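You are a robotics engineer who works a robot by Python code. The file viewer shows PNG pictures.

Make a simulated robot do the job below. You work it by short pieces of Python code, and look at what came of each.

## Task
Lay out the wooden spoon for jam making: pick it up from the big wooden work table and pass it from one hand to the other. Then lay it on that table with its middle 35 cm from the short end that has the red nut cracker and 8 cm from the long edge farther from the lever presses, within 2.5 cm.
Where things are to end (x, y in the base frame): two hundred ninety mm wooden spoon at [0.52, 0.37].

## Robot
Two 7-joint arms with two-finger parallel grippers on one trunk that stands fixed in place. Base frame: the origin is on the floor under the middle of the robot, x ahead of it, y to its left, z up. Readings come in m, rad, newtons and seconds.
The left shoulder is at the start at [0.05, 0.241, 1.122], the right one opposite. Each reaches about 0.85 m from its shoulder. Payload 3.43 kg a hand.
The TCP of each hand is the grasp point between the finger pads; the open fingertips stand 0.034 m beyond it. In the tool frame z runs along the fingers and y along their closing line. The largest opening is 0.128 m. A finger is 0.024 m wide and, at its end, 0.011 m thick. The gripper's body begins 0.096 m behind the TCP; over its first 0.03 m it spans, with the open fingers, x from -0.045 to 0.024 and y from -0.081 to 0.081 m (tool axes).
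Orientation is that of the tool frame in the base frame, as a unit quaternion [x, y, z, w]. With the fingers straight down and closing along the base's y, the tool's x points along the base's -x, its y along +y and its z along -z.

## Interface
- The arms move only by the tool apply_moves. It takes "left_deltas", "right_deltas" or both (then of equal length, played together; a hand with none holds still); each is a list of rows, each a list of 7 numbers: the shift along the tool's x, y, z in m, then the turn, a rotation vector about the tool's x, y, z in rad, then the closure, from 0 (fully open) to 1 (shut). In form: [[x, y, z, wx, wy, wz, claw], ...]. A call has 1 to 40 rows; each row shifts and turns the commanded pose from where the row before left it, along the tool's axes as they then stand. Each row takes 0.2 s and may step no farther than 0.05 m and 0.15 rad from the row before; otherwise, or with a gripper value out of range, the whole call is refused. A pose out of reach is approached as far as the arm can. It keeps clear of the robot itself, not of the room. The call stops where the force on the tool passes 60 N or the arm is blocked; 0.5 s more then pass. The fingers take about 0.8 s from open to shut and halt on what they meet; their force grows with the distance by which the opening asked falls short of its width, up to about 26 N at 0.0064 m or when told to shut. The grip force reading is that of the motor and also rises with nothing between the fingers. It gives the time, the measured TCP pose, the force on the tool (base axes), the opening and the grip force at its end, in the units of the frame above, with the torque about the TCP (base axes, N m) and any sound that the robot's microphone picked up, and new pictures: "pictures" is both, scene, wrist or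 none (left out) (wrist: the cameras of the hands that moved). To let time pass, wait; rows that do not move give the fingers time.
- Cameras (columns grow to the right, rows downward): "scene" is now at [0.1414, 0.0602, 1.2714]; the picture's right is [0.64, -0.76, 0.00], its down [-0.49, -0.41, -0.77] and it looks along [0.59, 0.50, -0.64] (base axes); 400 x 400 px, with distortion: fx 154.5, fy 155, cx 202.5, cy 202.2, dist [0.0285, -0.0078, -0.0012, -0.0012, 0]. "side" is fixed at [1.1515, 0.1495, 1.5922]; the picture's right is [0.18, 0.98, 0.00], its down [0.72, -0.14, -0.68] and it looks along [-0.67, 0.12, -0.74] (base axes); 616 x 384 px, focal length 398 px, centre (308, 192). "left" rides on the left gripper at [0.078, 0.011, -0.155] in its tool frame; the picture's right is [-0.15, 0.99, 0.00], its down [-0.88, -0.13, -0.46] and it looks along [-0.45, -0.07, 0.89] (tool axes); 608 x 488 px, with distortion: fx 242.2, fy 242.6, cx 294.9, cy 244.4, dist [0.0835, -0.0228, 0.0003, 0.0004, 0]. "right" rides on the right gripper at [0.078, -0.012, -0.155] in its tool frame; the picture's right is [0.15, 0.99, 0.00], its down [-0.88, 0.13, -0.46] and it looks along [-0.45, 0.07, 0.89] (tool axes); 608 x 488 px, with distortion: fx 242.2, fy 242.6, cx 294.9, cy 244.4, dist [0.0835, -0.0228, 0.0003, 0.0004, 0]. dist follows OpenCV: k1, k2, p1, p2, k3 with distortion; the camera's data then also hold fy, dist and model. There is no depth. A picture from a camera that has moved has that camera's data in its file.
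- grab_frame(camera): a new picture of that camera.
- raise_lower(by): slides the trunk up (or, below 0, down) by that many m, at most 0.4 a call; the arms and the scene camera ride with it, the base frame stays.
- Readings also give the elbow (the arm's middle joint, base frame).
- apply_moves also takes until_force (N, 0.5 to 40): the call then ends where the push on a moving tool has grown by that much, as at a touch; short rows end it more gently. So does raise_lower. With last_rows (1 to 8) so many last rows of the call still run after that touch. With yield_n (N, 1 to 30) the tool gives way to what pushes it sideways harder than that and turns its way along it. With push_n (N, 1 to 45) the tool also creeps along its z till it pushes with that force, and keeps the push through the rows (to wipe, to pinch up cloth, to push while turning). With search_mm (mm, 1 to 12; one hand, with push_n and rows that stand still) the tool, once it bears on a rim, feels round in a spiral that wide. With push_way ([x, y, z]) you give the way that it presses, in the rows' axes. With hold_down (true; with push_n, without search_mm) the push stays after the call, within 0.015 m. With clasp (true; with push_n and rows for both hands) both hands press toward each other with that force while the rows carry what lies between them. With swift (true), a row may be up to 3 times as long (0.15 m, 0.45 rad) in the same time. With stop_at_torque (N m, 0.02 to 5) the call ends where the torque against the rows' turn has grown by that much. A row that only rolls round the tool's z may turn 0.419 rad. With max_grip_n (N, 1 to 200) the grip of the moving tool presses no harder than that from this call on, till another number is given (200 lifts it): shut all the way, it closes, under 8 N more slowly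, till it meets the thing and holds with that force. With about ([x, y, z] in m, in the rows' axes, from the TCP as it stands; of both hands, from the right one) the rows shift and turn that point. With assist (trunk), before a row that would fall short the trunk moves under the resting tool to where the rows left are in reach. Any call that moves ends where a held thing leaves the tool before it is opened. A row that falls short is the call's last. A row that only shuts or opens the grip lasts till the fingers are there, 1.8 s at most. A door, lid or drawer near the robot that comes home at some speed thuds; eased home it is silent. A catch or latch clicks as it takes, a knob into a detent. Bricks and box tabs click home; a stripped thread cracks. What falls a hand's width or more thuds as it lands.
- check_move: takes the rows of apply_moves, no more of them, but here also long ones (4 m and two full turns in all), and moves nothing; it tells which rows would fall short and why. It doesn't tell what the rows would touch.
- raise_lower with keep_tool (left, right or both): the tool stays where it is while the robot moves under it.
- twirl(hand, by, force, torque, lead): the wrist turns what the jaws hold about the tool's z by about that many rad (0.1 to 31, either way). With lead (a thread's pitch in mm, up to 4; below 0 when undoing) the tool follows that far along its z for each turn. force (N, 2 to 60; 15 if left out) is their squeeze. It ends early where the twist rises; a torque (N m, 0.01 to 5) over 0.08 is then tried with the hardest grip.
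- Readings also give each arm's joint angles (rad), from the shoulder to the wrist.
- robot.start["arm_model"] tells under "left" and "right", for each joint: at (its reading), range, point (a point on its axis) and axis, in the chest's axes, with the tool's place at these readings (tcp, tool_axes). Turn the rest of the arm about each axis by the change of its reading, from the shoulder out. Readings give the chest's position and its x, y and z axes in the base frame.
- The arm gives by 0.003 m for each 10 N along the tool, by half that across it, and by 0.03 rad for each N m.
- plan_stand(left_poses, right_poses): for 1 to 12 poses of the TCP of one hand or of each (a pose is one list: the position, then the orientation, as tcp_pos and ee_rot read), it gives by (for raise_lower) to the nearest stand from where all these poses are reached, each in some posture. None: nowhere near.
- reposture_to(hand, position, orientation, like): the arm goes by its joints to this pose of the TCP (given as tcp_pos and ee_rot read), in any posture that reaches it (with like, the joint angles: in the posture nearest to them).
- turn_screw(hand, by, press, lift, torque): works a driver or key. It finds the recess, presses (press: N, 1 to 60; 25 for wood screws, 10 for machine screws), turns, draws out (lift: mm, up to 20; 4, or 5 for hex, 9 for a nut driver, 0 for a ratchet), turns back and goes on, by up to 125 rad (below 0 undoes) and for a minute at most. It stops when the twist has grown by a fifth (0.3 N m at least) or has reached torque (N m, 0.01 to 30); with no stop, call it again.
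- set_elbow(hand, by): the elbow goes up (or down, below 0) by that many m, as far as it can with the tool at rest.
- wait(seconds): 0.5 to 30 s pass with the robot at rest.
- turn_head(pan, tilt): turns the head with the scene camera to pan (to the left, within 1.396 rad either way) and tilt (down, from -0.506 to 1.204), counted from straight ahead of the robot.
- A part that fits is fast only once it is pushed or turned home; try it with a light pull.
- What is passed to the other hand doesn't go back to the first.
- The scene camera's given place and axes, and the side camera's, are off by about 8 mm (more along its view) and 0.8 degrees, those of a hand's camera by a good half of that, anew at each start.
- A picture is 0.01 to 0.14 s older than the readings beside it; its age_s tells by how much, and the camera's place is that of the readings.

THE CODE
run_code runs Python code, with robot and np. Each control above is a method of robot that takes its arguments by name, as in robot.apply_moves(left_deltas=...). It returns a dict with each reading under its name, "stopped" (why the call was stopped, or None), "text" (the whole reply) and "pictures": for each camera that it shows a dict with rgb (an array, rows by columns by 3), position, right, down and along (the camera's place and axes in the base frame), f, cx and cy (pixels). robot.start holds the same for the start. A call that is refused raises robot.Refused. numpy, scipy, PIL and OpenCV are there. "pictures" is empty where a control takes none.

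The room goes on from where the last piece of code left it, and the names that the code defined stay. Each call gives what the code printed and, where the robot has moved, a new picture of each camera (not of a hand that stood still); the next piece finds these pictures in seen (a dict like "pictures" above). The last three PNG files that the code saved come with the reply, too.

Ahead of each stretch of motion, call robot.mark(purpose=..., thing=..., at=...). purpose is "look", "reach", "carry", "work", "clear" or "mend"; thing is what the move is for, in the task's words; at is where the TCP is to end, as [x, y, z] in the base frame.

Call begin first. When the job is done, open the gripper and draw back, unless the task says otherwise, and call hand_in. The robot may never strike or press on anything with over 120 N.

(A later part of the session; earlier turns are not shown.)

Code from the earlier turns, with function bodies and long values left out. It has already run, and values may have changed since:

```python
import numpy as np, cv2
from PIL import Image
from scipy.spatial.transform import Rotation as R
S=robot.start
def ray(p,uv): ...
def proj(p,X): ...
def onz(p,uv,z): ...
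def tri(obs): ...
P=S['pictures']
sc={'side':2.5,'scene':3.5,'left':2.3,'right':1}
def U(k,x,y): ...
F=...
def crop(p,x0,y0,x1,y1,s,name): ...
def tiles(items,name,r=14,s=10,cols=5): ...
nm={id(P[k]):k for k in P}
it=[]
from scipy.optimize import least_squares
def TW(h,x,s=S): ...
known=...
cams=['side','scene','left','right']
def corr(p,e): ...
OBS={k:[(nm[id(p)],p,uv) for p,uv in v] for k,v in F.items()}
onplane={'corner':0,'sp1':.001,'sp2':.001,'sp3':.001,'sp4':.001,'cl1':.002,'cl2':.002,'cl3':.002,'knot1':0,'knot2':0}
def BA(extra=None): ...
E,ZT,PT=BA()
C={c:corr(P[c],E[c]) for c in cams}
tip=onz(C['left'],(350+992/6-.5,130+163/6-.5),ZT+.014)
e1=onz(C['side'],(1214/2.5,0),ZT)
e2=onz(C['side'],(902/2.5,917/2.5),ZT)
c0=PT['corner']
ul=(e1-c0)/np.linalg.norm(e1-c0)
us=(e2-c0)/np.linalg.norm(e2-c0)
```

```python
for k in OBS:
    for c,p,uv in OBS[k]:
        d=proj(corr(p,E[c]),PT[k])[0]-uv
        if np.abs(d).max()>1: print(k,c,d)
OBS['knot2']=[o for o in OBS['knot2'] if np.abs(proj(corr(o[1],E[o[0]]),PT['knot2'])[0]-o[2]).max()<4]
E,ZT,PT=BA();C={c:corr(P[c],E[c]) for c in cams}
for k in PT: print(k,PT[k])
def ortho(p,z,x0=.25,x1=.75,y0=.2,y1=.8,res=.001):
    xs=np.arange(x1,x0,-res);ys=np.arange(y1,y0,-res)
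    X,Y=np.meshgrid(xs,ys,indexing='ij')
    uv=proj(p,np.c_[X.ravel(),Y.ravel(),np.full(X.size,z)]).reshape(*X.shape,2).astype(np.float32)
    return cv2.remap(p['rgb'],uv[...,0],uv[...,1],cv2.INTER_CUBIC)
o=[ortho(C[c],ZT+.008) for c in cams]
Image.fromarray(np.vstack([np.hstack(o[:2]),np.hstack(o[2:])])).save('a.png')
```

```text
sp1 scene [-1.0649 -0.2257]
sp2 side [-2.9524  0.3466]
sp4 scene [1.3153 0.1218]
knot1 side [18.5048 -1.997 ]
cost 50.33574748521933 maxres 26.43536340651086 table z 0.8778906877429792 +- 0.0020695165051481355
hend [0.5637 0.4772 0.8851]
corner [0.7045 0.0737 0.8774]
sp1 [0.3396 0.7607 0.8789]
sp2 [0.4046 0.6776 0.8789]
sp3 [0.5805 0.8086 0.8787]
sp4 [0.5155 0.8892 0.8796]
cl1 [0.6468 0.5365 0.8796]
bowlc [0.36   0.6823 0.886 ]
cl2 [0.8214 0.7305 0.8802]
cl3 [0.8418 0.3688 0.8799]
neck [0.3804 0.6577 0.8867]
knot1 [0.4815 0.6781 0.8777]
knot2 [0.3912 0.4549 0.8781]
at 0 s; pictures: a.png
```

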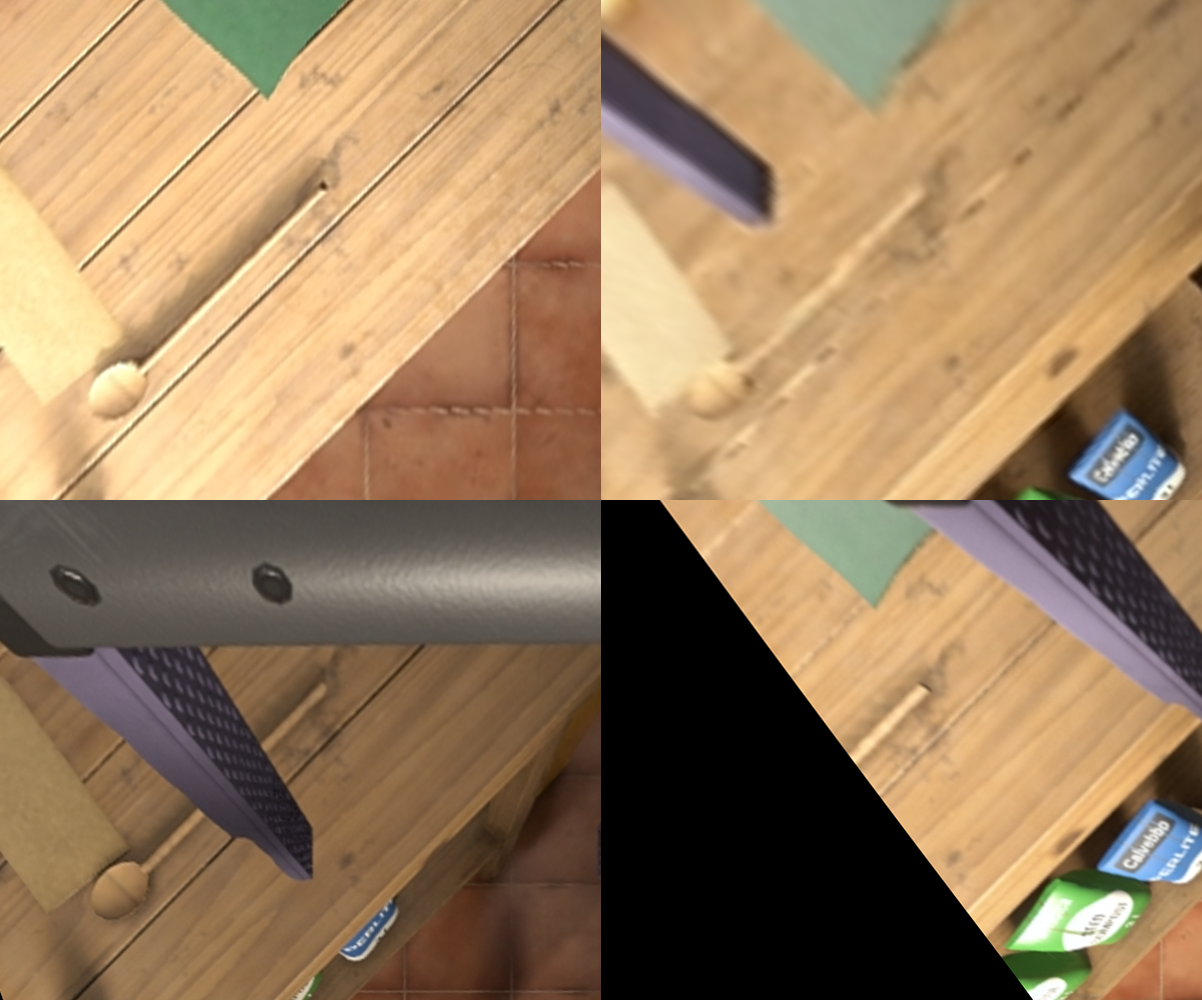

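```python
OBS['knot1'][0]=('side',P['side'],(370+93-.5,105+58-.5))
OBS['sp2']=OBS['sp2'][1:]
E,ZT,PT=BA();C={c:corr(P[c],E[c]) for c in cams}
for k in ('hend','neck','bowlc','corner'): print(k,PT[k])
def rows_from(p0,R0,poses):
    rows=[]
    for p,Rr,c in poses:
        rows.append([*map(float,R0.inv().apply(p-p0)),*map(float,(R0.inv()*Rr).as_rotvec()),float(c)]);p0,R0=p,Rr
    return rows
def spoonR(az,roll=0,pitch=0):
    d=np.array([np.cos(az),np.sin(az),0]);z=np.array([0,0,-1.]);y=np.cross(z,d)
    R0=R.from_matrix(np.c_[d,y,z])
    return R0*R.from_rotvec([-roll,0,0])*R.from_rotvec([0,pitch,0])
cmd={h:(np.array(S[h+'_tcp_pos']),R.from_quat(S[h+'_ee_rot'])) for h in('left','right')}
rad=np.radians
sh=np.array([.05,-.241,1.122])
for az,roll,pitch in [(135,45,10),(120,35,20),(115,30,20),(115,27,25),(113,28,22),(113,24,25),(110,22,30),(110,18,30)]:
    Rr=spoonR(rad(az),rad(roll),rad(pitch));d=np.array([np.cos(rad(az)),np.sin(rad(az)),0])
    g=np.array([.52,.37,ZT+.014])-d*.115
    t=g-Rr.apply([0,0,.03]);w=t-Rr.apply([0,0,.236])
    r=robot.check_move(right_deltas=rows_from(*cmd['right'],[(t+[-.015,-.015,.11],Rr,.6),(t,Rr,.6)]))
    print(az,roll,pitch,t,Rr.apply([0,0,1]),round(np.linalg.norm(w-sh),3),r['text'])
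```

```text
cost 18.81153540205837 maxres 2.024264091977017 table z 0.8781055035261769 +- 0.0020679764406989513
hend [0.5638 0.477  0.8852]
neck [0.3804 0.6578 0.8866]
bowlc [0.36   0.6824 0.8859]
corner [0.7044 0.0735 0.8776]
135 45 10 [0.5902 0.2702 0.913 ] [ 0.3696  0.6152 -0.6964] 0.584 right hand would fall short: row 2 (row 2: the arm would meet the robot's body; short by 0.005 m and 0.0 rad; the last pose is in reach with the trunk moved by -0.05 m; with assist the robot looks for a place from which the rows are in reach)
120 35 20 [0.5686 0.2534 0.9152] [ 0.2958  0.5657 -0.7698] 0.576 every row is in reach
115 30 20 [0.5602 0.2505 0.9165] [ 0.2813  0.5085 -0.8138] 0.579 every row is in reach
115 27 25 [0.5628 0.2491 0.9163] [ 0.1943  0.5569 -0.8075] 0.589 right hand would fall short: row 2 (row 2: the arm would meet the robot's body; short by 0.008 m and 0.0 rad; no clear posture reaches the last pose from here; it does with the tool turned by [0.244, -0.07, 0.017] rad about the base axes; with assist the robot looks for a place from which the rows are in reach)
113 28 22 [0.5573 0.2487 0.9167] [ 0.2543  0.5149 -0.8187] 0.579 every row is in reach
113 24 25 [0.5597 0.2482 0.9169] [ 0.1742  0.5331 -0.828 ] 0.593 right hand would fall short: row 2 (row 2: the arm would meet the robot's body; short by 0.037 m and 0.0 rad; no clear posture reaches the last pose from here; it does with the tool turned by [0.244, -0.07, 0.0] rad about the base axes; with assist the robot looks for a place from which the rows are in reach)
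110 22 30 [0.5553 0.2445 0.9162] [ 0.1338  0.5808 -0.803 ] 0.588 every row is in reach
110 18 30 [0.5569 0.2451 0.9168] [ 0.0805  0.5614 -0.8236] 0.603 right hand would fall short: row 2 (row 2: the arm would meet the robot's body; short by 0.062 m and 0.0 rad; no clear posture reaches the last pose from here; it does with the tool turned by [0.244, -0.087, -0.035] rad about the base axes; with assist the robot looks for a place from which the rows are in reach)
at 0 s; pictures: scene, side
```

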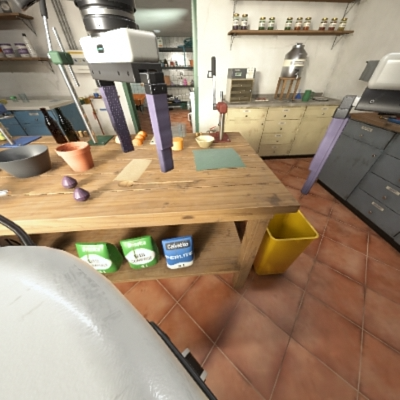

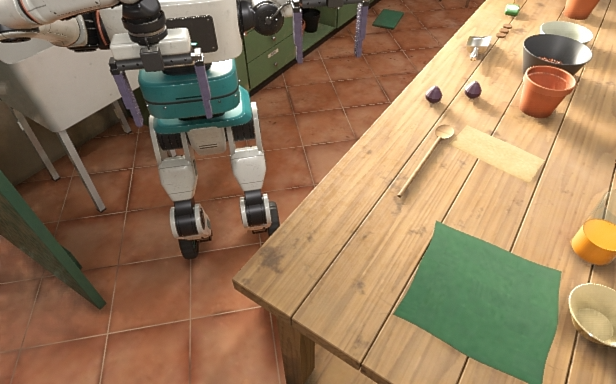

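```python
for az,roll,pitch in [(113,28,22),(113,30,18),(113,28,15),(113,31,22),(112,26,22),(115,32,18)]:
  for ex in ([0,0,0],[.01,.01,0],[0,0,-.02],[-.01,.015,0]):
    Rr=spoonR(rad(az),rad(roll),rad(pitch));d=np.array([np.cos(rad(az)),np.sin(rad(az)),0])
    g=np.array([.52,.37,ZT+.014])-d*.12+ex
    t=g-Rr.apply([0,0,.03])
    r=robot.check_move(right_deltas=rows_from(*cmd['right'],[(t+[-.015,-.015,.11],Rr,.6),(t,Rr,.6)]))
    print(az,roll,pitch,ex,r['text'][:130])
H,N=PT['hend'],PT['neck'];d0=(N-H)/np.linalg.norm(N-H);az0=np.arctan2(d0[1],d0[0]);print(np.degrees(az0))
gl=H+d0*.195;tl=np.array([gl[0],gl[1],ZT+.036]);RL=spoonR(az0)
d=np.array([np.cos(rad(113)),np.sin(rad(113)),0])
th=np.array([.505,.355,ZT+.15])+d*.035
print(robot.check_move(left_deltas=rows_from(*cmd['left'],[(tl+[0,0,.07],RL,.6),(tl,RL,.6),(tl+[0,0,.07],RL,1),(th,spoonR(rad(113)),1),(th+[-.03,.05,.1],spoonR(rad(113)),1)]))['text'])
```

```text
113 28 22 [0, 0, 0] every row is in reach
113 28 22 [0.01, 0.01, 0] right hand would fall short: row 2 (row 2: the arm would meet the robot's body; short by 0.062 m and 0.0 rad; no clear posture rea
113 28 22 [0, 0, -0.02] every row is in reach
113 28 22 [-0.01, 0.015, 0] right hand would fall short: row 2 (row 2: the arm would meet the robot's body; short by 0.025 m and 0.0 rad; no clear posture rea
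113 30 18 [0, 0, 0] every row is in reach
113 30 18 [0.01, 0.01, 0] right hand would fall short: row 2 (row 2: the arm would meet the robot's body; short by 0.084 m and 0.0 rad; no clear posture rea
113 30 18 [0, 0, -0.02] every row is in reach
113 30 18 [-0.01, 0.015, 0] right hand would fall short: row 2 (row 2: the arm would meet the robot's body; short by 0.05 m and 0.0 rad; no clear posture reac
113 28 15 [0, 0, 0] right hand would fall short: row 2 (row 2: the arm would meet the robot's body; short by 0.075 m and 0.0 rad; no clear posture rea
113 28 15 [0.01, 0.01, 0] right hand would fall short: row 1, 2 (row 1: the arm would meet the robot's body; short by 0.026 m and 0.105 rad; no clear postur
113 28 15 [0, 0, -0.02] right hand would fall short: row 2 (row 2: the arm would meet the robot's body; short by 0.062 m and 0.0 rad; no clear posture rea
113 28 15 [-0.01, 0.015, 0] right hand would fall short: row 1, 2 (row 1: the arm would meet the robot's body; short by 0.018 m and 0.087 rad; no clear postur
113 31 22 [0, 0, 0] every row is in reach
113 31 22 [0.01, 0.01, 0] every row is in reach
113 31 22 [0, 0, -0.02] every row is in reach
113 31 22 [-0.01, 0.015, 0] every row is in reach
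112 26 22 [0, 0, 0] every row is in reach
112 26 22 [0.01, 0.01, 0] right hand would fall short: row 2 (row 2: the arm would meet the robot's body; short by 0.104 m and 0.017 rad; no clear posture r
112 26 22 [0, 0, -0.02] every row is in reach
112 26 22 [-0.01, 0.015, 0] right hand would fall short: row 2 (row 2: the arm would meet the robot's body; short by 0.056 m and 0.0 rad; no clear posture rea
115 32 18 [0, 0, 0] every row is in reach
115 32 18 [0.01, 0.01, 0] right hand would fall short: row 2 (row 2: the arm would meet the robot's body; short by 0.056 m and 0.0 rad; no clear posture rea
115 32 18 [0, 0, -0.02] every row is in reach
115 32 18 [-0.01, 0.015, 0] right hand would fall short: row 2 (row 2: the arm would meet the robot's body; short by 0.012 m and 0.0 rad; no clear posture rea
135.41405488578746
left hand would fall short: row 1, 2, 3, 4, 5 (row 1: joint 6, 7 at its end (1 is at the shoulder); short by 0.209 m and 0.489 rad; another posture of the arm reaches the last pose; with assist the robot looks for a place from which the rows are in reach)
at 0 s; pictures: scene, side
```

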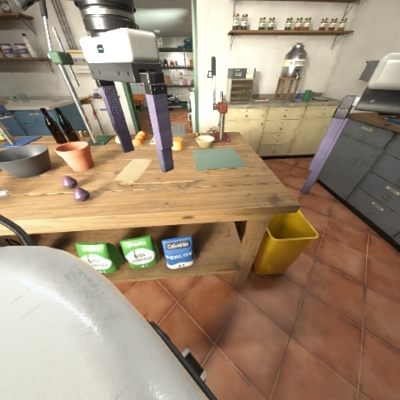

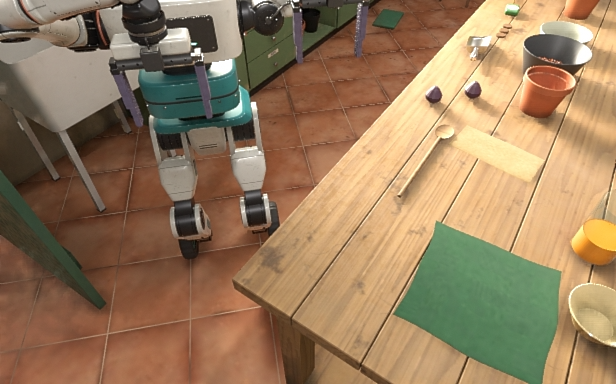

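```python
gl=H+d0*.20;tl=np.array([gl[0],gl[1],ZT+.036]);RL=spoonR(az0+np.pi);RLh=spoonR(rad(113)+np.pi)
th=np.array([.505,.355,ZT+.15])+d*.04
print(tl,th)
print(robot.check_move(left_deltas=rows_from(*cmd['left'],[(tl+[0,0,.07],RL,.6),(tl,RL,.6),(tl+[0,0,.07],RL,1),(th,RLh,1),(th+[-.03,.05,.1],RLh,1)]))['text'])
def ease(t): return t*t*(3-2*t)
def path(p0,R0,c0,p1,R1,c1,n,ctrl=(),rot_end=1.,rot_start=0.):
    pts=[np.array(p0)]+[np.array(c) for c in ctrl]+[np.array(p1)];w=(R0.inv()*R1).as_rotvec();out=[]
    for i in range(1,n+1):
        t=i/n;s=ease(t);q=list(pts)
        while len(q)>1: q=[a*(1-s)+b*s for a,b in zip(q,q[1:])]
        out.append((q[0],R0*R.from_rotvec(w*ease(np.clip((t-rot_start)/(rot_end-rot_start),0,1))),c0+(c1-c0)*s))
    return out
def lim(rows): a=np.array(rows);return len(a),np.linalg.norm(a[:,:3],axis=1).max(),np.linalg.norm(a[:,3:6],axis=1).max()
pre=tl+[0,0,.055]
pl=path(*cmd['left'],0,pre,RL,.6,25,ctrl=[pre+[0,0,.09]])
rl=rows_from(*cmd['left'],pl);print(lim(rl),robot.check_move(left_deltas=rl)['text'])
# both hands at the hand-over
Rr=spoonR(rad(113),rad(31),rad(22));g=th-[0,0,.027]-d*.16;t=g-Rr.apply([0,0,.03])
L=rows_from(*cmd['left'],[(pre,RL,.6),(th,RLh,1),(th,RLh,1),(th,RLh,1)])
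Rw=rows_from(*cmd['right'],[(*cmd['right'],0),(t-Rr.apply([0,0,.06]),Rr,.6),(t,Rr,.6),(t,Rr,1)])
print(robot.check_move(left_deltas=L,right_deltas=Rw)['text'])
```

```text
[0.4214 0.6174 0.9141] [0.4894 0.3918 1.0281]
every row is in reach
(25, np.float64(0.024372931882815724), np.float64(0.14172966178449672)) every row is in reach
every row is in reach
at 0 s; pictures: scene, side
```

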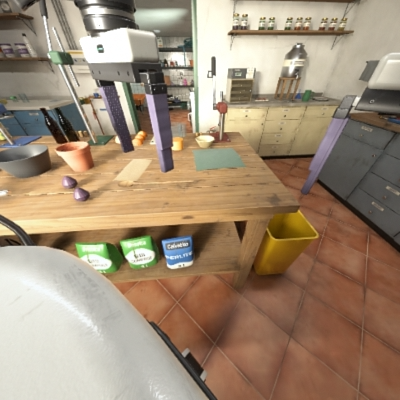

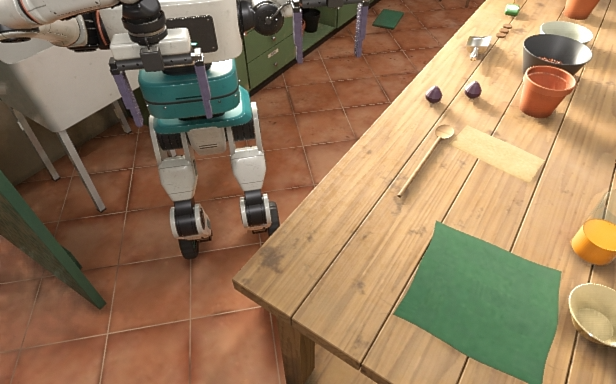

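```python
def go(left=None,right=None,**kw):
    a={}
    if left: a['left_deltas']=rows_from(*cmd['left'],left)
    if right: a['right_deltas']=rows_from(*cmd['right'],right)
    r=robot.apply_moves(**a,**kw)
    for h,pp in (('left',left),('right',right)):
        if pp:
            m=(np.array(r[h+'_tcp_pos']),R.from_quat(r[h+'_ee_rot']))
            print(h,'off by',m[0]-pp[-1][0],(m[1]*pp[-1][1].inv()).as_rotvec())
            cmd[h]=m if r['stopped'] else (pp[-1][0],pp[-1][1])
    print(r['stopped']);print(r['text'])
    return r
robot.mark(purpose='reach',thing='wooden spoon',at=[float(v) for v in tl])
r1=go(left=pl)
```

```text
left off by [ 0.0003  0.0005 -0.0014] [-0.0052 -0.0022 -0.0014]
None
clock: 5.5
left_tcp_pos: [0.4217, 0.6179, 0.9677]
left_ee_rot: [0.925, -0.38, 0.002, 0.002]
left_contact_force: [0.9, 0.0, 0.9]
left_wrist_torque: [0.0, 0.0, 0.0]
left_grip_width: 0.0509
left_finger_force: 0.0
left_joint angles: [-0.522, 2.112, 0.094, 1.131, -0.927, 1.375, -1.115]
left_elbow: [0.1482, 0.5097, 1.2505]
right_tcp_pos: [0.4406, 0.0049, 1.1252]
right_ee_rot: [0.0, 1.0, 0.0, 0.001]
right_contact_force: [-0.2, 0.2, 0.1]
right_wrist_torque: [-0.02, -0.02, 0.01]
right_grip_width: 0.1278
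right_finger_force: 0.1
right_joint angles: [2.086, 0.117, -1.52, 1.243, -1.108, 1.827, -1.943]
right_elbow: [0.319, -0.2577, 1.2751]
left joints allow a turn about the tool's z of: [1.92, -4.538]
trunk travel left (down, up): [-0.294, 0.107]
chest position: [0.0009, -0.0003, 1.1213]
chest axes: [[1.0, 0.0, 0.0], [0.0, 1.0, 0.0], [0.0, 0.0, 1.0]]
head pan, tilt: [0.7, 0.689]
at 5 s; pictures: scene, left, side
```

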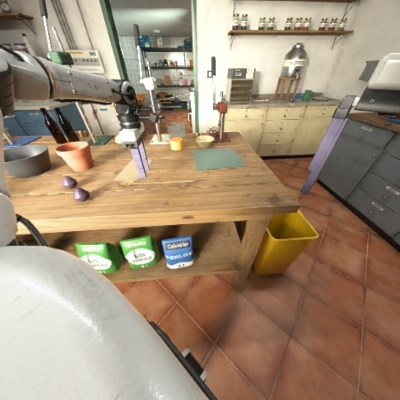

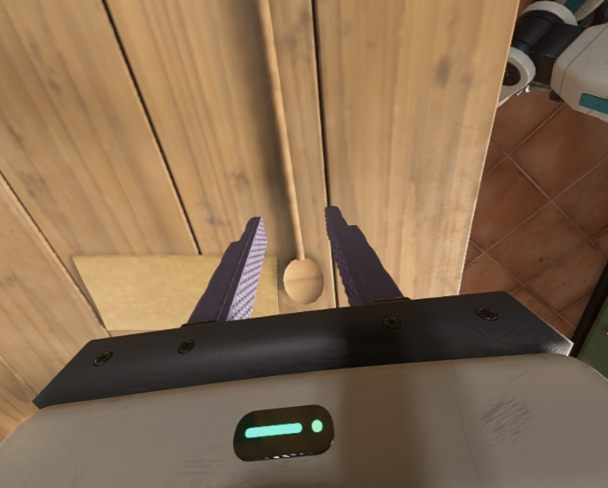

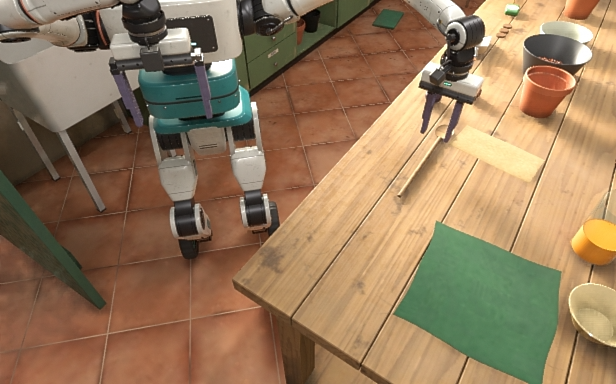

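```python
P1=dict(seen);cl=corr(P1['left'],E['left'])
im=cv2.resize(P1['left']['rgb'][:360,40:540],None,fx=3,fy=3,interpolation=cv2.INTER_CUBIC)
def dots(im,p,Xs,x0,y0,s,col=(255,0,0)):
    for uv in proj(p,np.array(Xs)):
        cv2.circle(im,(int((uv[0]-x0+.5)*s),int((uv[1]-y0+.5)*s)),2,col,-1)
dots(im,cl,[PT[k] for k in('sp1','sp2','sp3','sp4','neck','bowlc','knot1','knot2')]+[H+d0*s for s in np.arange(0,.25,.02)],40,0,3)
Image.fromarray(im).save('a.png')
im=cv2.resize(P1['side']['rgb'][90:210,380:490],None,fx=10,fy=10,interpolation=cv2.INTER_CUBIC)
dots(im,C['side'],[TW('left',[.012,sg*.031,.034],r1) for sg in(1,-1)],380,90,10)
Image.fromarray(im).save('b.png')
```

```text
at 5 s; pictures: a.png, b.png
```

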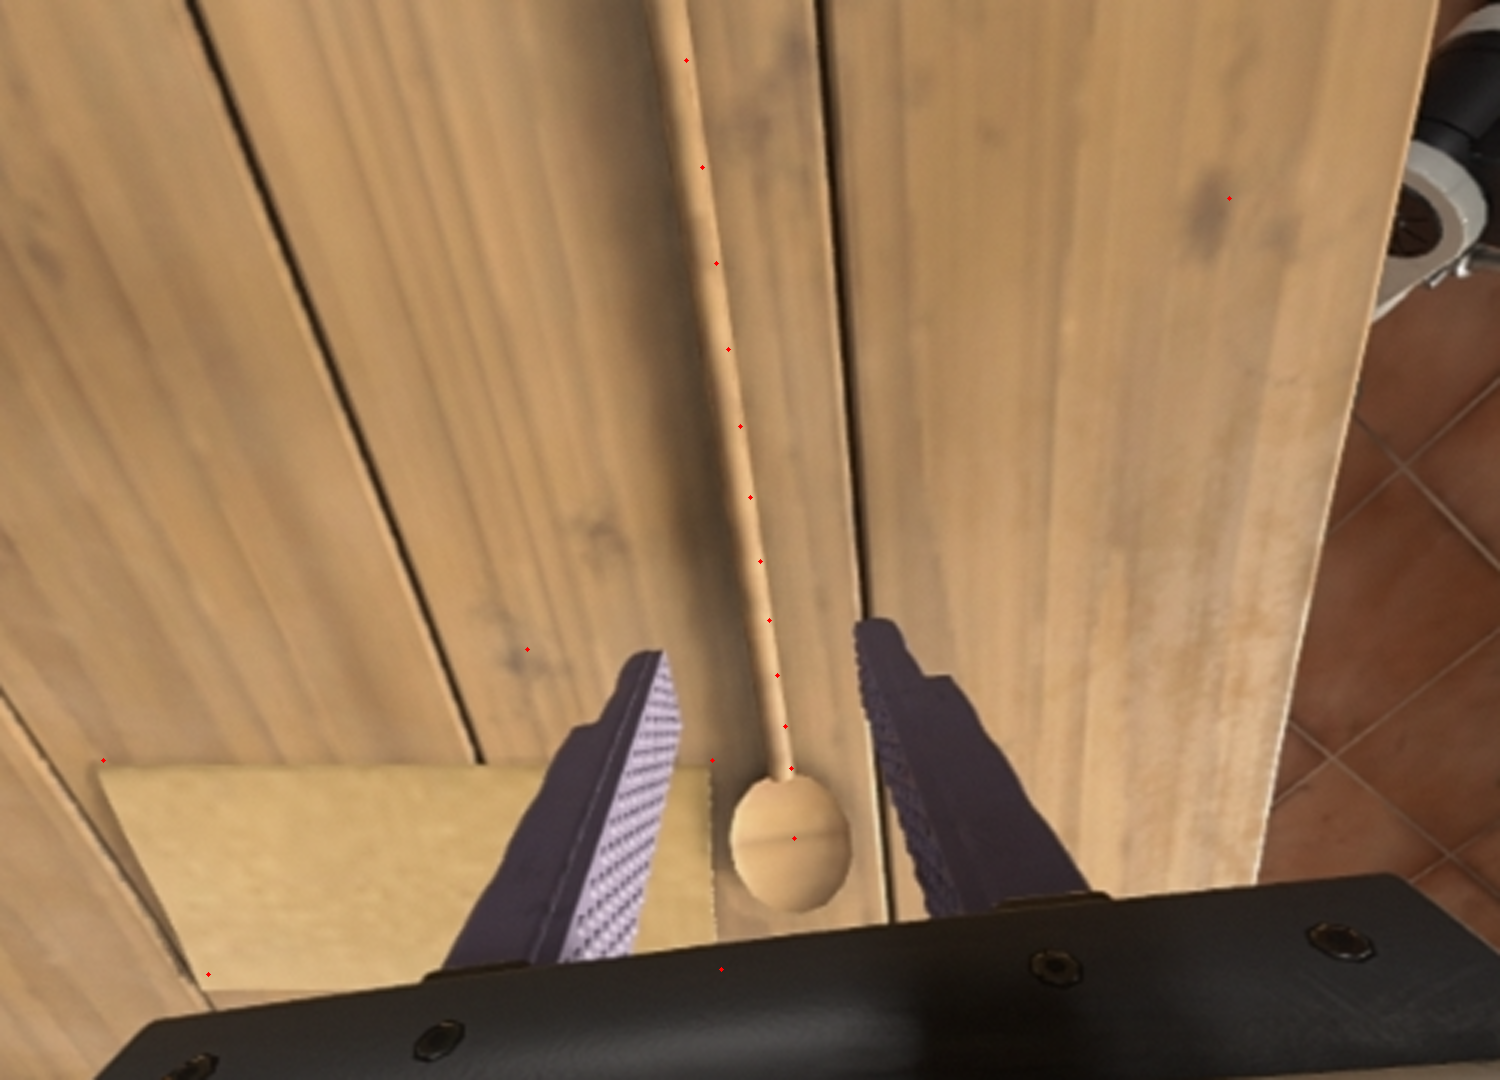

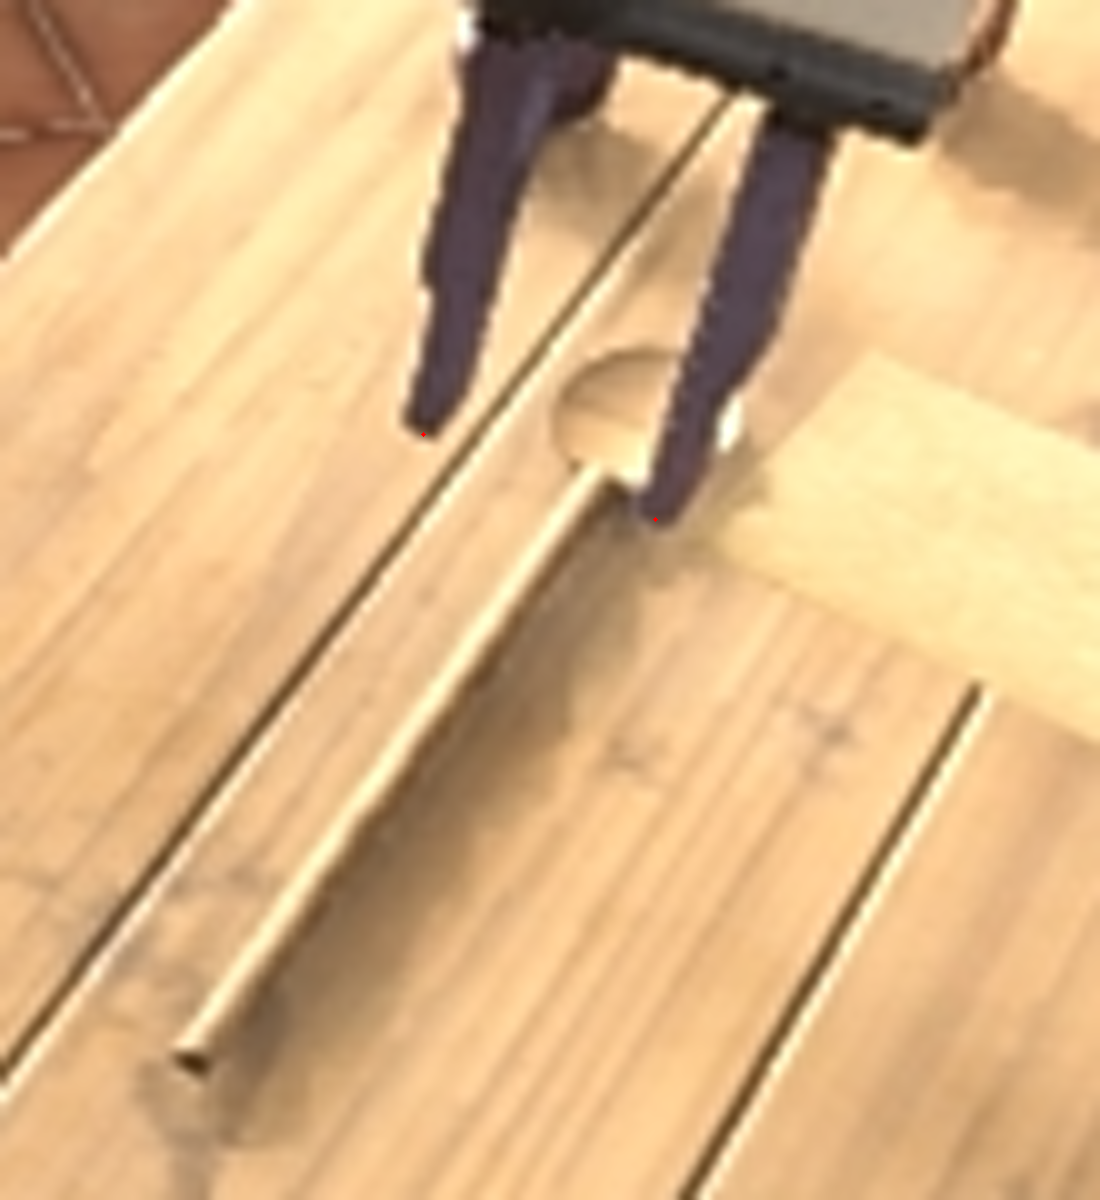

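```python
def L1(x,y): return ('left',P1['left'],(40+x/3-.5,y/3-.5))
OBS['sp2'].append(L1(711,766));OBS['sp3'].append(L1(97,766));OBS['sp4'].append(L1(204,989))
OBS['knot1'].append(L1(519,662));OBS['knot2'].append(L1(1208,215));OBS['neck'].append(L1(783,778));OBS['bowlc'].append(L1(790,841))
OBS['knot3']=[L1(602,533),('side',P['side'],(370+73.5-.5,105+60.5-.5))]
known+=[('side',P1['side'],TW('left',[.012,.031,.034],r1),(380+42.0-.5,90+43.3-.5),.7),('side',P1['side'],TW('left',[.012,-.031,.034],r1),(380+65.5-.5,90+52.3-.5),.7)]
known+=[('left',P1['left'],TW('left',[.012,-.02545,.034],r1),L1(664,649)[2],.8),('left',P1['left'],TW('left',[.012,.02545,.034],r1),L1(854,622)[2],.8),('left',P1['left'],TW('left',[-.012,-.02545,.034],r1),L1(683,724)[2],.8)]
E,ZT,PT=BA();C={c:corr(P[c],E[c]) for c in cams};cl=corr(P1['left'],E['left'])
for c in cams: print(c,E[c])
for k in ('hend','neck','bowlc','corner'): print(k,PT[k])
H,N=PT['hend'],PT['neck'];d0=(N-H)/np.linalg.norm(N-H);print(np.degrees(np.arctan2(d0[1],d0[0])))
n0=np.array([d0[1],-d0[0],0])
for x,y in[(668,20),(712,290),(750,550),(781,760),(797,913),(730,840),(852,835)]:
    X=onz(cl,L1(x,y)[2],N[2]);print((X-H)@d0,(X-H)@n0)
```

```text
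cost 30.063822782772128 maxres 2.4426120080995264 table z 0.87691682143149 +- 0.001369236878243987
side [-0.0011 -0.0034  0.0046 -0.0019  0.0005  0.0127]
scene [-0.0018  0.0035  0.0126 -0.0189 -0.0063 -0.0044]
left [-0.002   0.0014  0.0011  0.006   0.0068 -0.0003]
right [ 0.0071 -0.0037  0.0064  0.0013 -0.0016  0.0045]
hend [0.5639 0.4791 0.8838]
neck [0.3799 0.6621 0.8854]
bowlc [0.3593 0.685  0.8848]
corner [0.7051 0.0738 0.8764]
135.1619442047031
0.05050718135847099 0.0004990516102336802
0.10370266144698523 -0.0004151775811604133
0.17420487252569022 -0.00017675214288884457
0.2522533646396625 4.0823226164053216e-05
0.32465780353521945 0.00300055927972756
0.2847855015982376 0.024651608118094612
0.2894281384037402 -0.023137256849720567
at 5 s; pictures: none, as the robot has not moved
```

```python
gl=H+d0*.20;tl=np.array([gl[0],gl[1],ZT+.034+.003])
robot.mark(purpose='reach',thing='wooden spoon',at=[float(v) for v in tl])
pl=path(*cmd['left'],.6,tl,RL,.7,6)+[(tl,RL,1.)]
r2=go(left=pl)
```

```text
left off by [ 0.0029 -0.0019  0.0108] [ 0.0033 -0.0078 -0.0077]
None
clock: 7.1
left_tcp_pos: [0.425, 0.6182, 0.9247]
left_ee_rot: [0.924, -0.383, 0.003, -0.003]
left_contact_force: [0.5, -0.3, 20.6]
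left_wrist_torque: [-0.12, 0.16, -0.07]
left_grip_width: 0.0
left_finger_force: 20.6
left_joint angles: [-0.618, 2.08, 0.108, 1.15, -0.935, 1.267, -1.114]
left_elbow: [0.156, 0.5103, 1.2385]
right_tcp_pos: [0.4397, 0.0023, 1.1256]
right_ee_rot: [0.0, 1.0, 0.001, 0.001]
right_contact_force: [-0.1, -0.5, 0.7]
right_wrist_torque: [0.04, 0.0, -0.01]
right_grip_width: 0.1278
right_finger_force: 0.1
right_joint angles: [2.086, 0.117, -1.52, 1.244, -1.11, 1.827, -1.941]
right_elbow: [0.3199, -0.2601, 1.2796]
left joints allow a turn about the tool's z of: [1.92, -4.538]
trunk travel left (down, up): [-0.294, 0.107]
chest position: [-0.001, -0.0015, 1.1227]
chest axes: [[1.0, 0.0, 0.0014], [0.0, 1.0, 0.002], [-0.0014, -0.002, 1.0]]
head pan, tilt: [0.7, 0.689]
at 7 s; pictures: scene, left, side
```

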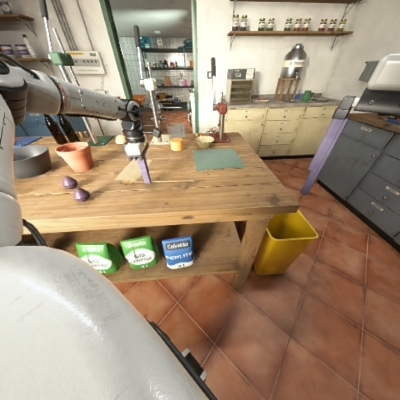

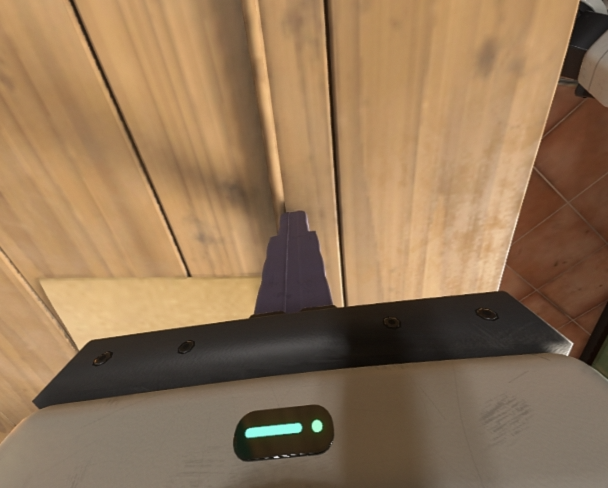

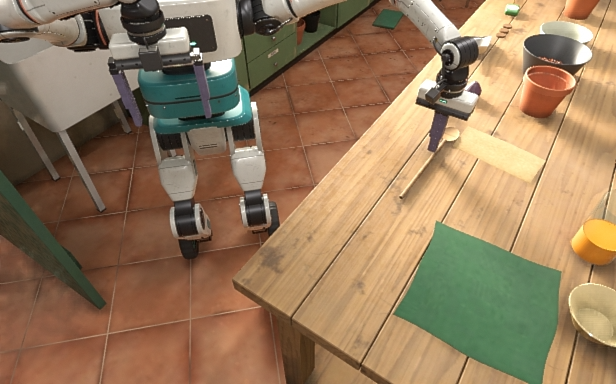

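```python
P2=dict(seen);cl=corr(P2['left'],E['left'])
im=cv2.resize(P2['left']['rgb'][:360,40:540],None,fx=3,fy=3,interpolation=cv2.INTER_CUBIC)
dots(im,cl,[PT[k] for k in('sp1','sp2','sp3','sp4','neck','bowlc','knot1','knot2','knot3')]+[H+d0*s for s in np.arange(0,.25,.02)],40,0,3)
Image.fromarray(im).save('a.png')
im=cv2.resize(P2['side']['rgb'][90:210,380:490],None,fx=10,fy=10,interpolation=cv2.INTER_CUBIC)
dots(im,C['side'],[TW('left',[.012,0,.034],r2),H,N,PT['bowlc']],380,90,10)
Image.fromarray(im).save('b.png')
crop(P2['scene'],100,140,220,210,10,'c.png')
```

```text
at 7 s; pictures: a.png, b.png, c.png
```

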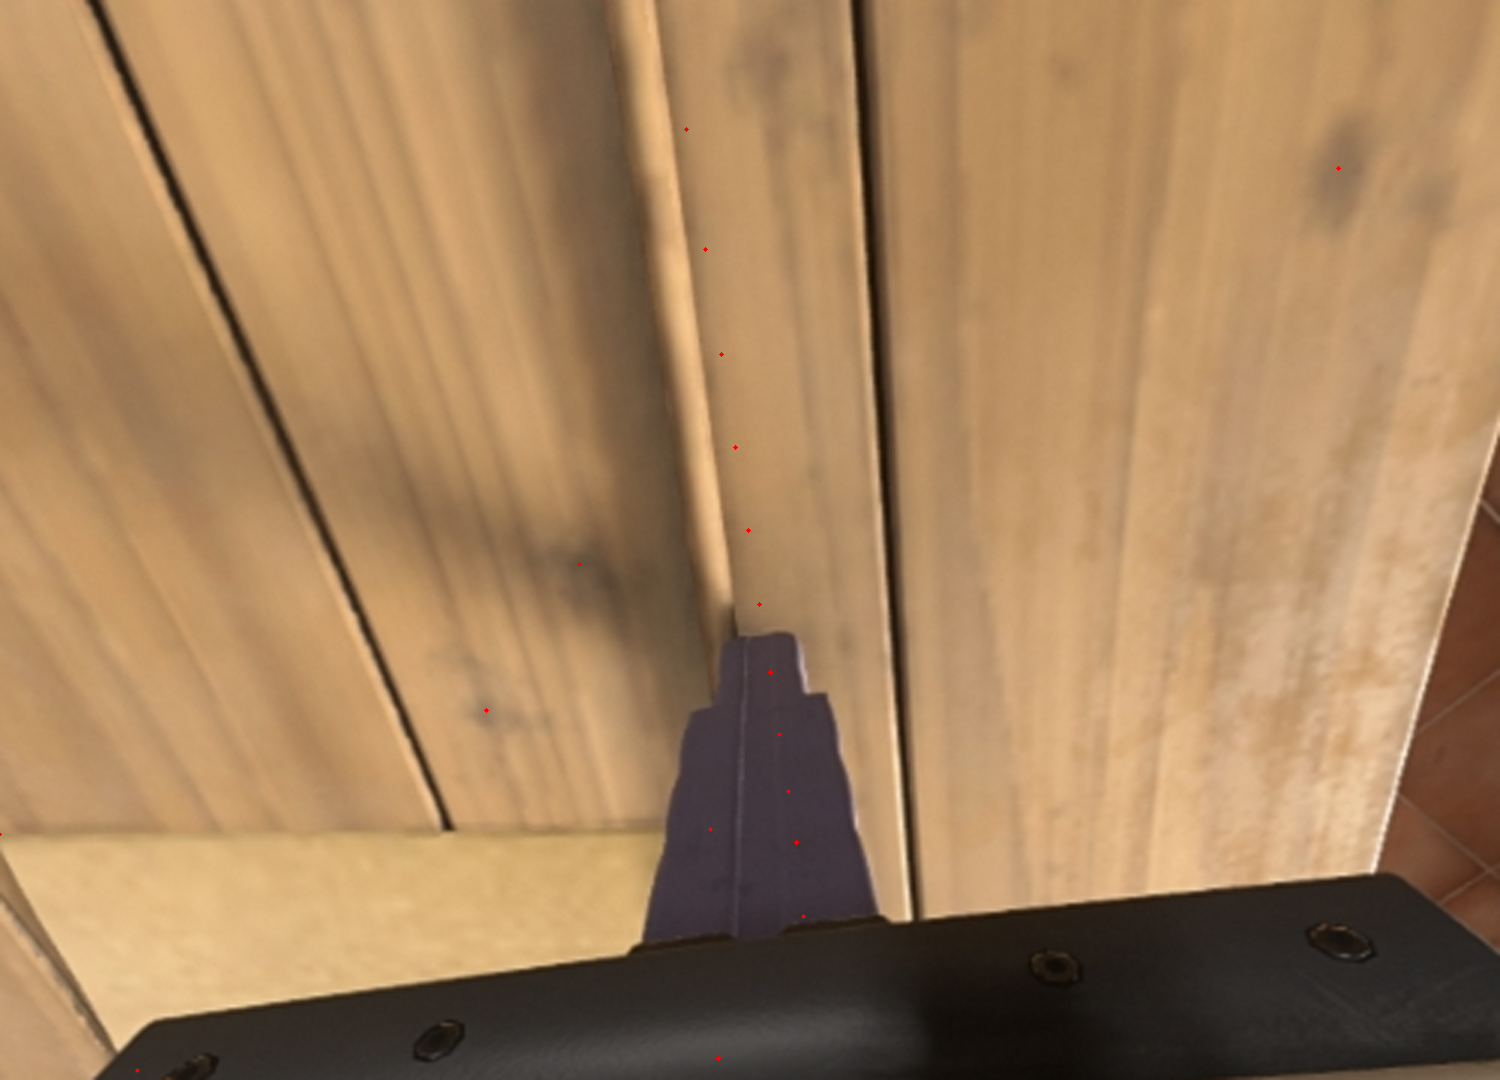

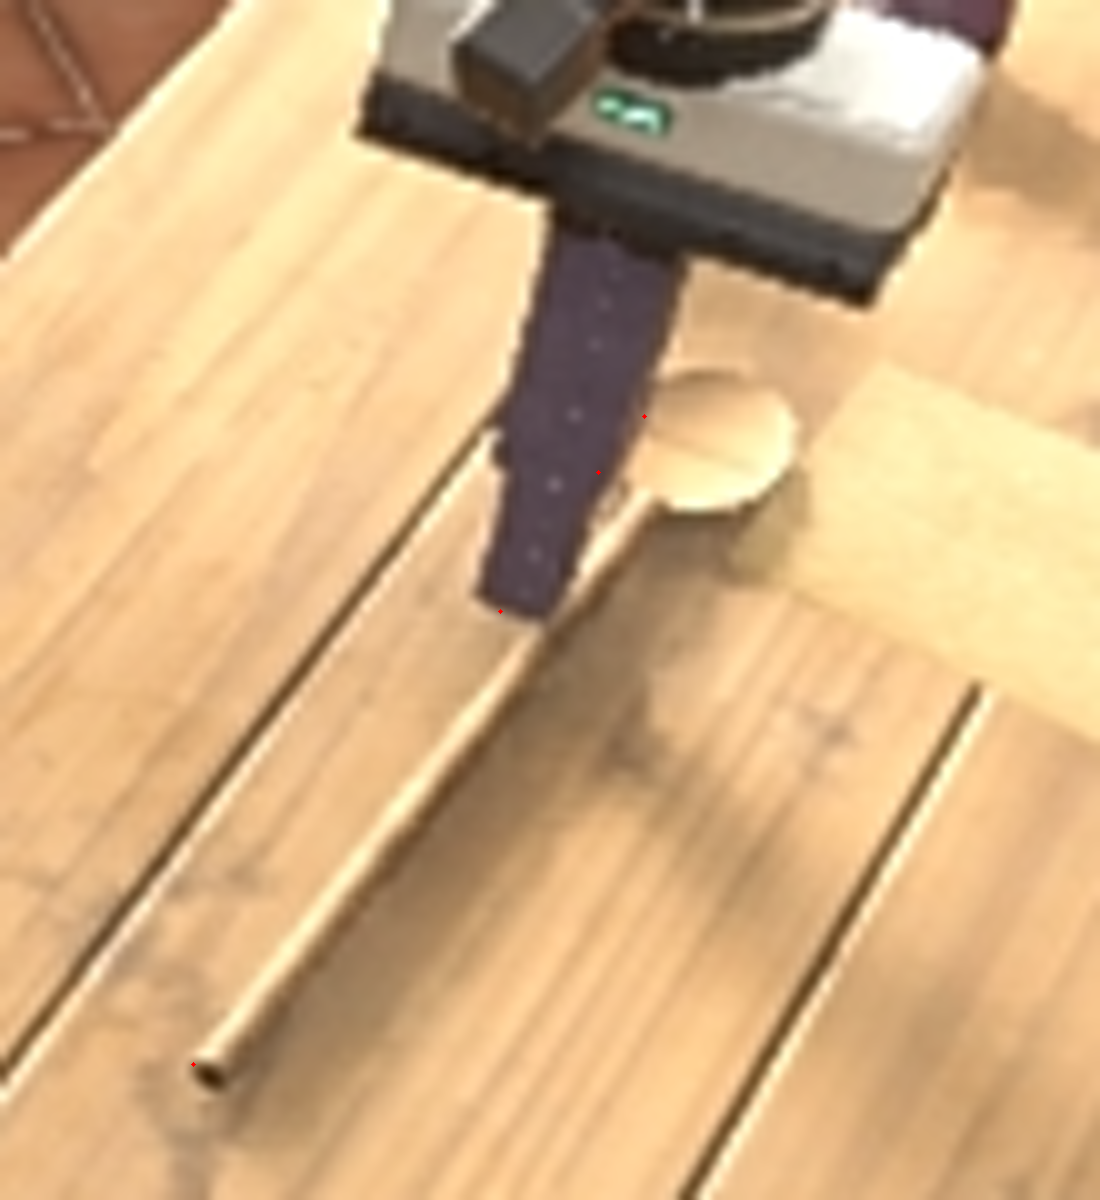

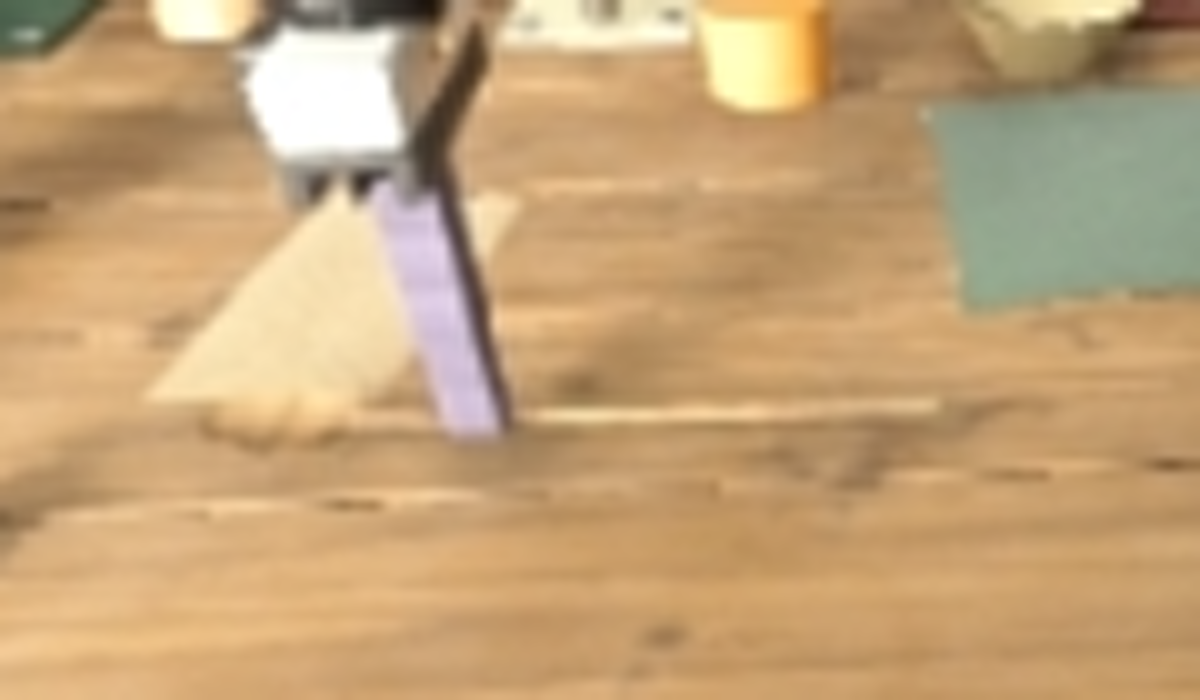

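```python
def L(Pn,x,y): return (40+x/3-.5,y/3-.5)
a=onz(cl,L(P2,634,20),.884);b=onz(cl,L(P2,712,570),.885)
d1=(b-a)/np.linalg.norm(b-a);H1=onz(C['side'],(380+20.8-.5,90+107.2-.5),.8838)
g1=a+d1*(0.20-(a-H1)@d1);az1=np.arctan2(d1[1],d1[0]);print(H1,g1,np.degrees(az1))
RL=spoonR(az1+np.pi);up=np.array([g1[0],g1[1],.942])
robot.mark(purpose='mend',thing='wooden spoon',at=[float(v) for v in up])
p0,R0=cmd['left']
pl=[(p0+[0,0,.01],R0,1),(p0+[0,0,.02],R0,1),(p0+[.001,.001,.026],R0,1),((p0+[0,0,.028]+up)/2,RL,1),(up,RL,.8),(up,RL,.65)]
r3=go(left=pl)
```

```text
[0.5669 0.4815 0.8838] [0.4313 0.6285 0.8853] 132.83442532409902
left off by [ 0.0008  0.0006 -0.0003] [0.     0.     0.0024]
None
clock: 8.6
left_tcp_pos: [0.4321, 0.6291, 0.9417]
left_ee_rot: [0.917, -0.399, 0.0, 0.0]
left_contact_force: [0.1, -0.1, -0.4]
left_wrist_torque: [-0.02, -0.03, -0.03]
left_grip_width: 0.0452
left_finger_force: 0.1
left_joint angles: [-0.658, 2.108, 0.147, 1.059, -0.904, 1.326, -1.196]
left_elbow: [0.1622, 0.5061, 1.2359]
right_tcp_pos: [0.4398, 0.0045, 1.1254]
right_ee_rot: [0.0, 1.0, 0.0, 0.001]
right_contact_force: [0.3, -1.0, -0.4]
right_wrist_torque: [-0.02, 0.02, 0.02]
right_grip_width: 0.1278
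right_finger_force: 0.1
right_joint angles: [2.087, 0.117, -1.52, 1.243, -1.108, 1.827, -1.943]
right_elbow: [0.3176, -0.2575, 1.2768]
left joints allow a turn about the tool's z of: [1.745, -4.538]
trunk travel left (down, up): [-0.294, 0.107]
chest position: [0.0001, 0.0001, 1.1223]
chest axes: [[1.0, 0.0, 0.0001], [0.0, 1.0, 0.0001], [-0.0001, -0.0001, 1.0]]
head pan, tilt: [0.7, 0.689]
at 9 s; pictures: scene, left, side
```

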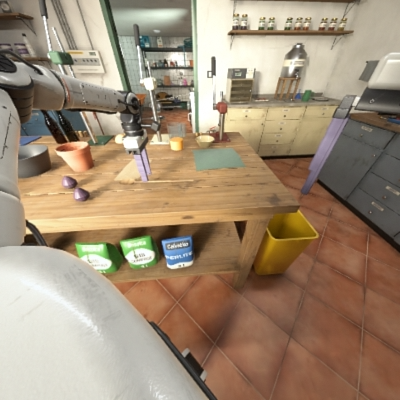

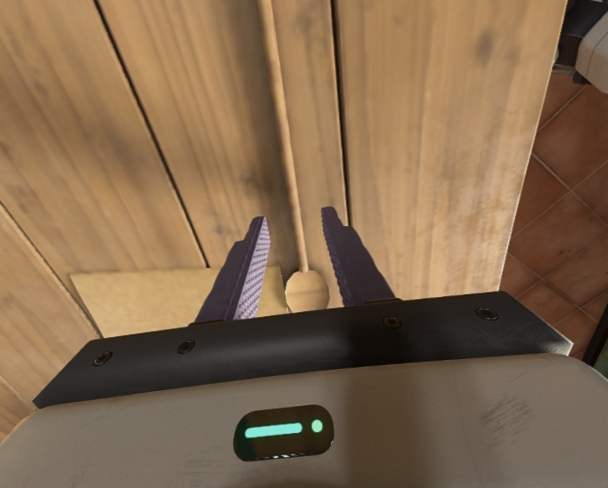

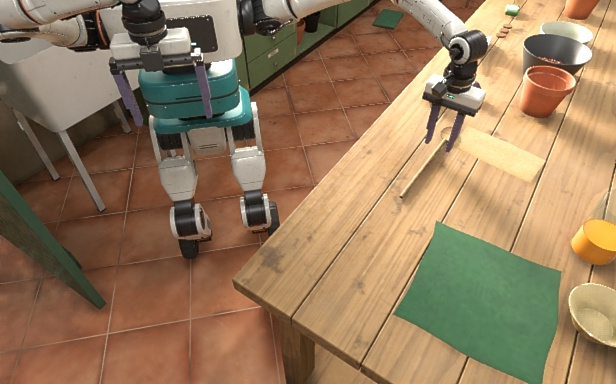

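```python
P3=dict(seen);cl=corr(P3['left'],E['left'])
a=onz(cl,(264.5,5),.884);b=onz(cl,(303,265),.885);d1=(b-a)/np.linalg.norm(b-a)
g1=a+d1*(0.20-(a-H1)@d1);print(g1,np.degrees(np.arctan2(d1[1],d1[0])))
tl=np.array([g1[0]-.0005,g1[1]-.0005,.9125])
robot.mark(purpose='reach',thing='wooden spoon',at=[float(v) for v in tl])
r4=go(left=path(*cmd['left'],.65,tl,RL,.65,7),until_force=4)
```

```text
[0.4319 0.6291 0.8847] 133.00471829152494
left off by [ 0.0004 -0.0015  0.0128] [0.     0.     0.0042]
stopped in row 6 (left hand): the force on the tool changed by as much as was asked; the commanded pose now lies on the row's line, as far along as the tool got
clock: 10.3
left_tcp_pos: [0.4318, 0.6271, 0.9253]
left_ee_rot: [0.917, -0.398, 0.0, 0.0]
left_contact_force: [0.1, 1.2, -0.3]
left_wrist_torque: [-0.05, 0.02, 0.0]
left_grip_width: 0.0452
left_finger_force: 0.1
left_joint angles: [-0.691, 2.1, 0.15, 1.068, -0.902, 1.29, -1.192]
left_elbow: [0.1643, 0.5061, 1.2312]
right_tcp_pos: [0.4399, 0.0043, 1.1252]
right_ee_rot: [0.0, 1.0, 0.0, 0.001]
right_contact_force: [0.1, 0.4, 0.1]
right_wrist_torque: [-0.01, -0.01, -0.03]
right_grip_width: 0.1278
right_finger_force: 0.0
right_joint angles: [2.086, 0.117, -1.52, 1.243, -1.108, 1.827, -1.943]
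right_elbow: [0.3176, -0.2575, 1.2768]
left joints allow a turn about the tool's z of: [1.92, -4.538]
trunk travel left (down, up): [-0.294, 0.107]
chest position: [0.0001, 0.0001, 1.1223]
chest axes: [[1.0, 0.0, 0.0001], [0.0, 1.0, 0.0002], [-0.0001, -0.0002, 1.0]]
head pan, tilt: [0.7, 0.689]
stopped in row 6 (left hand): the force on the tool changed by as much as was asked; the commanded pose now lies on the row's line, as far along as the tool got
at 10 s; pictures: scene, left, side
```

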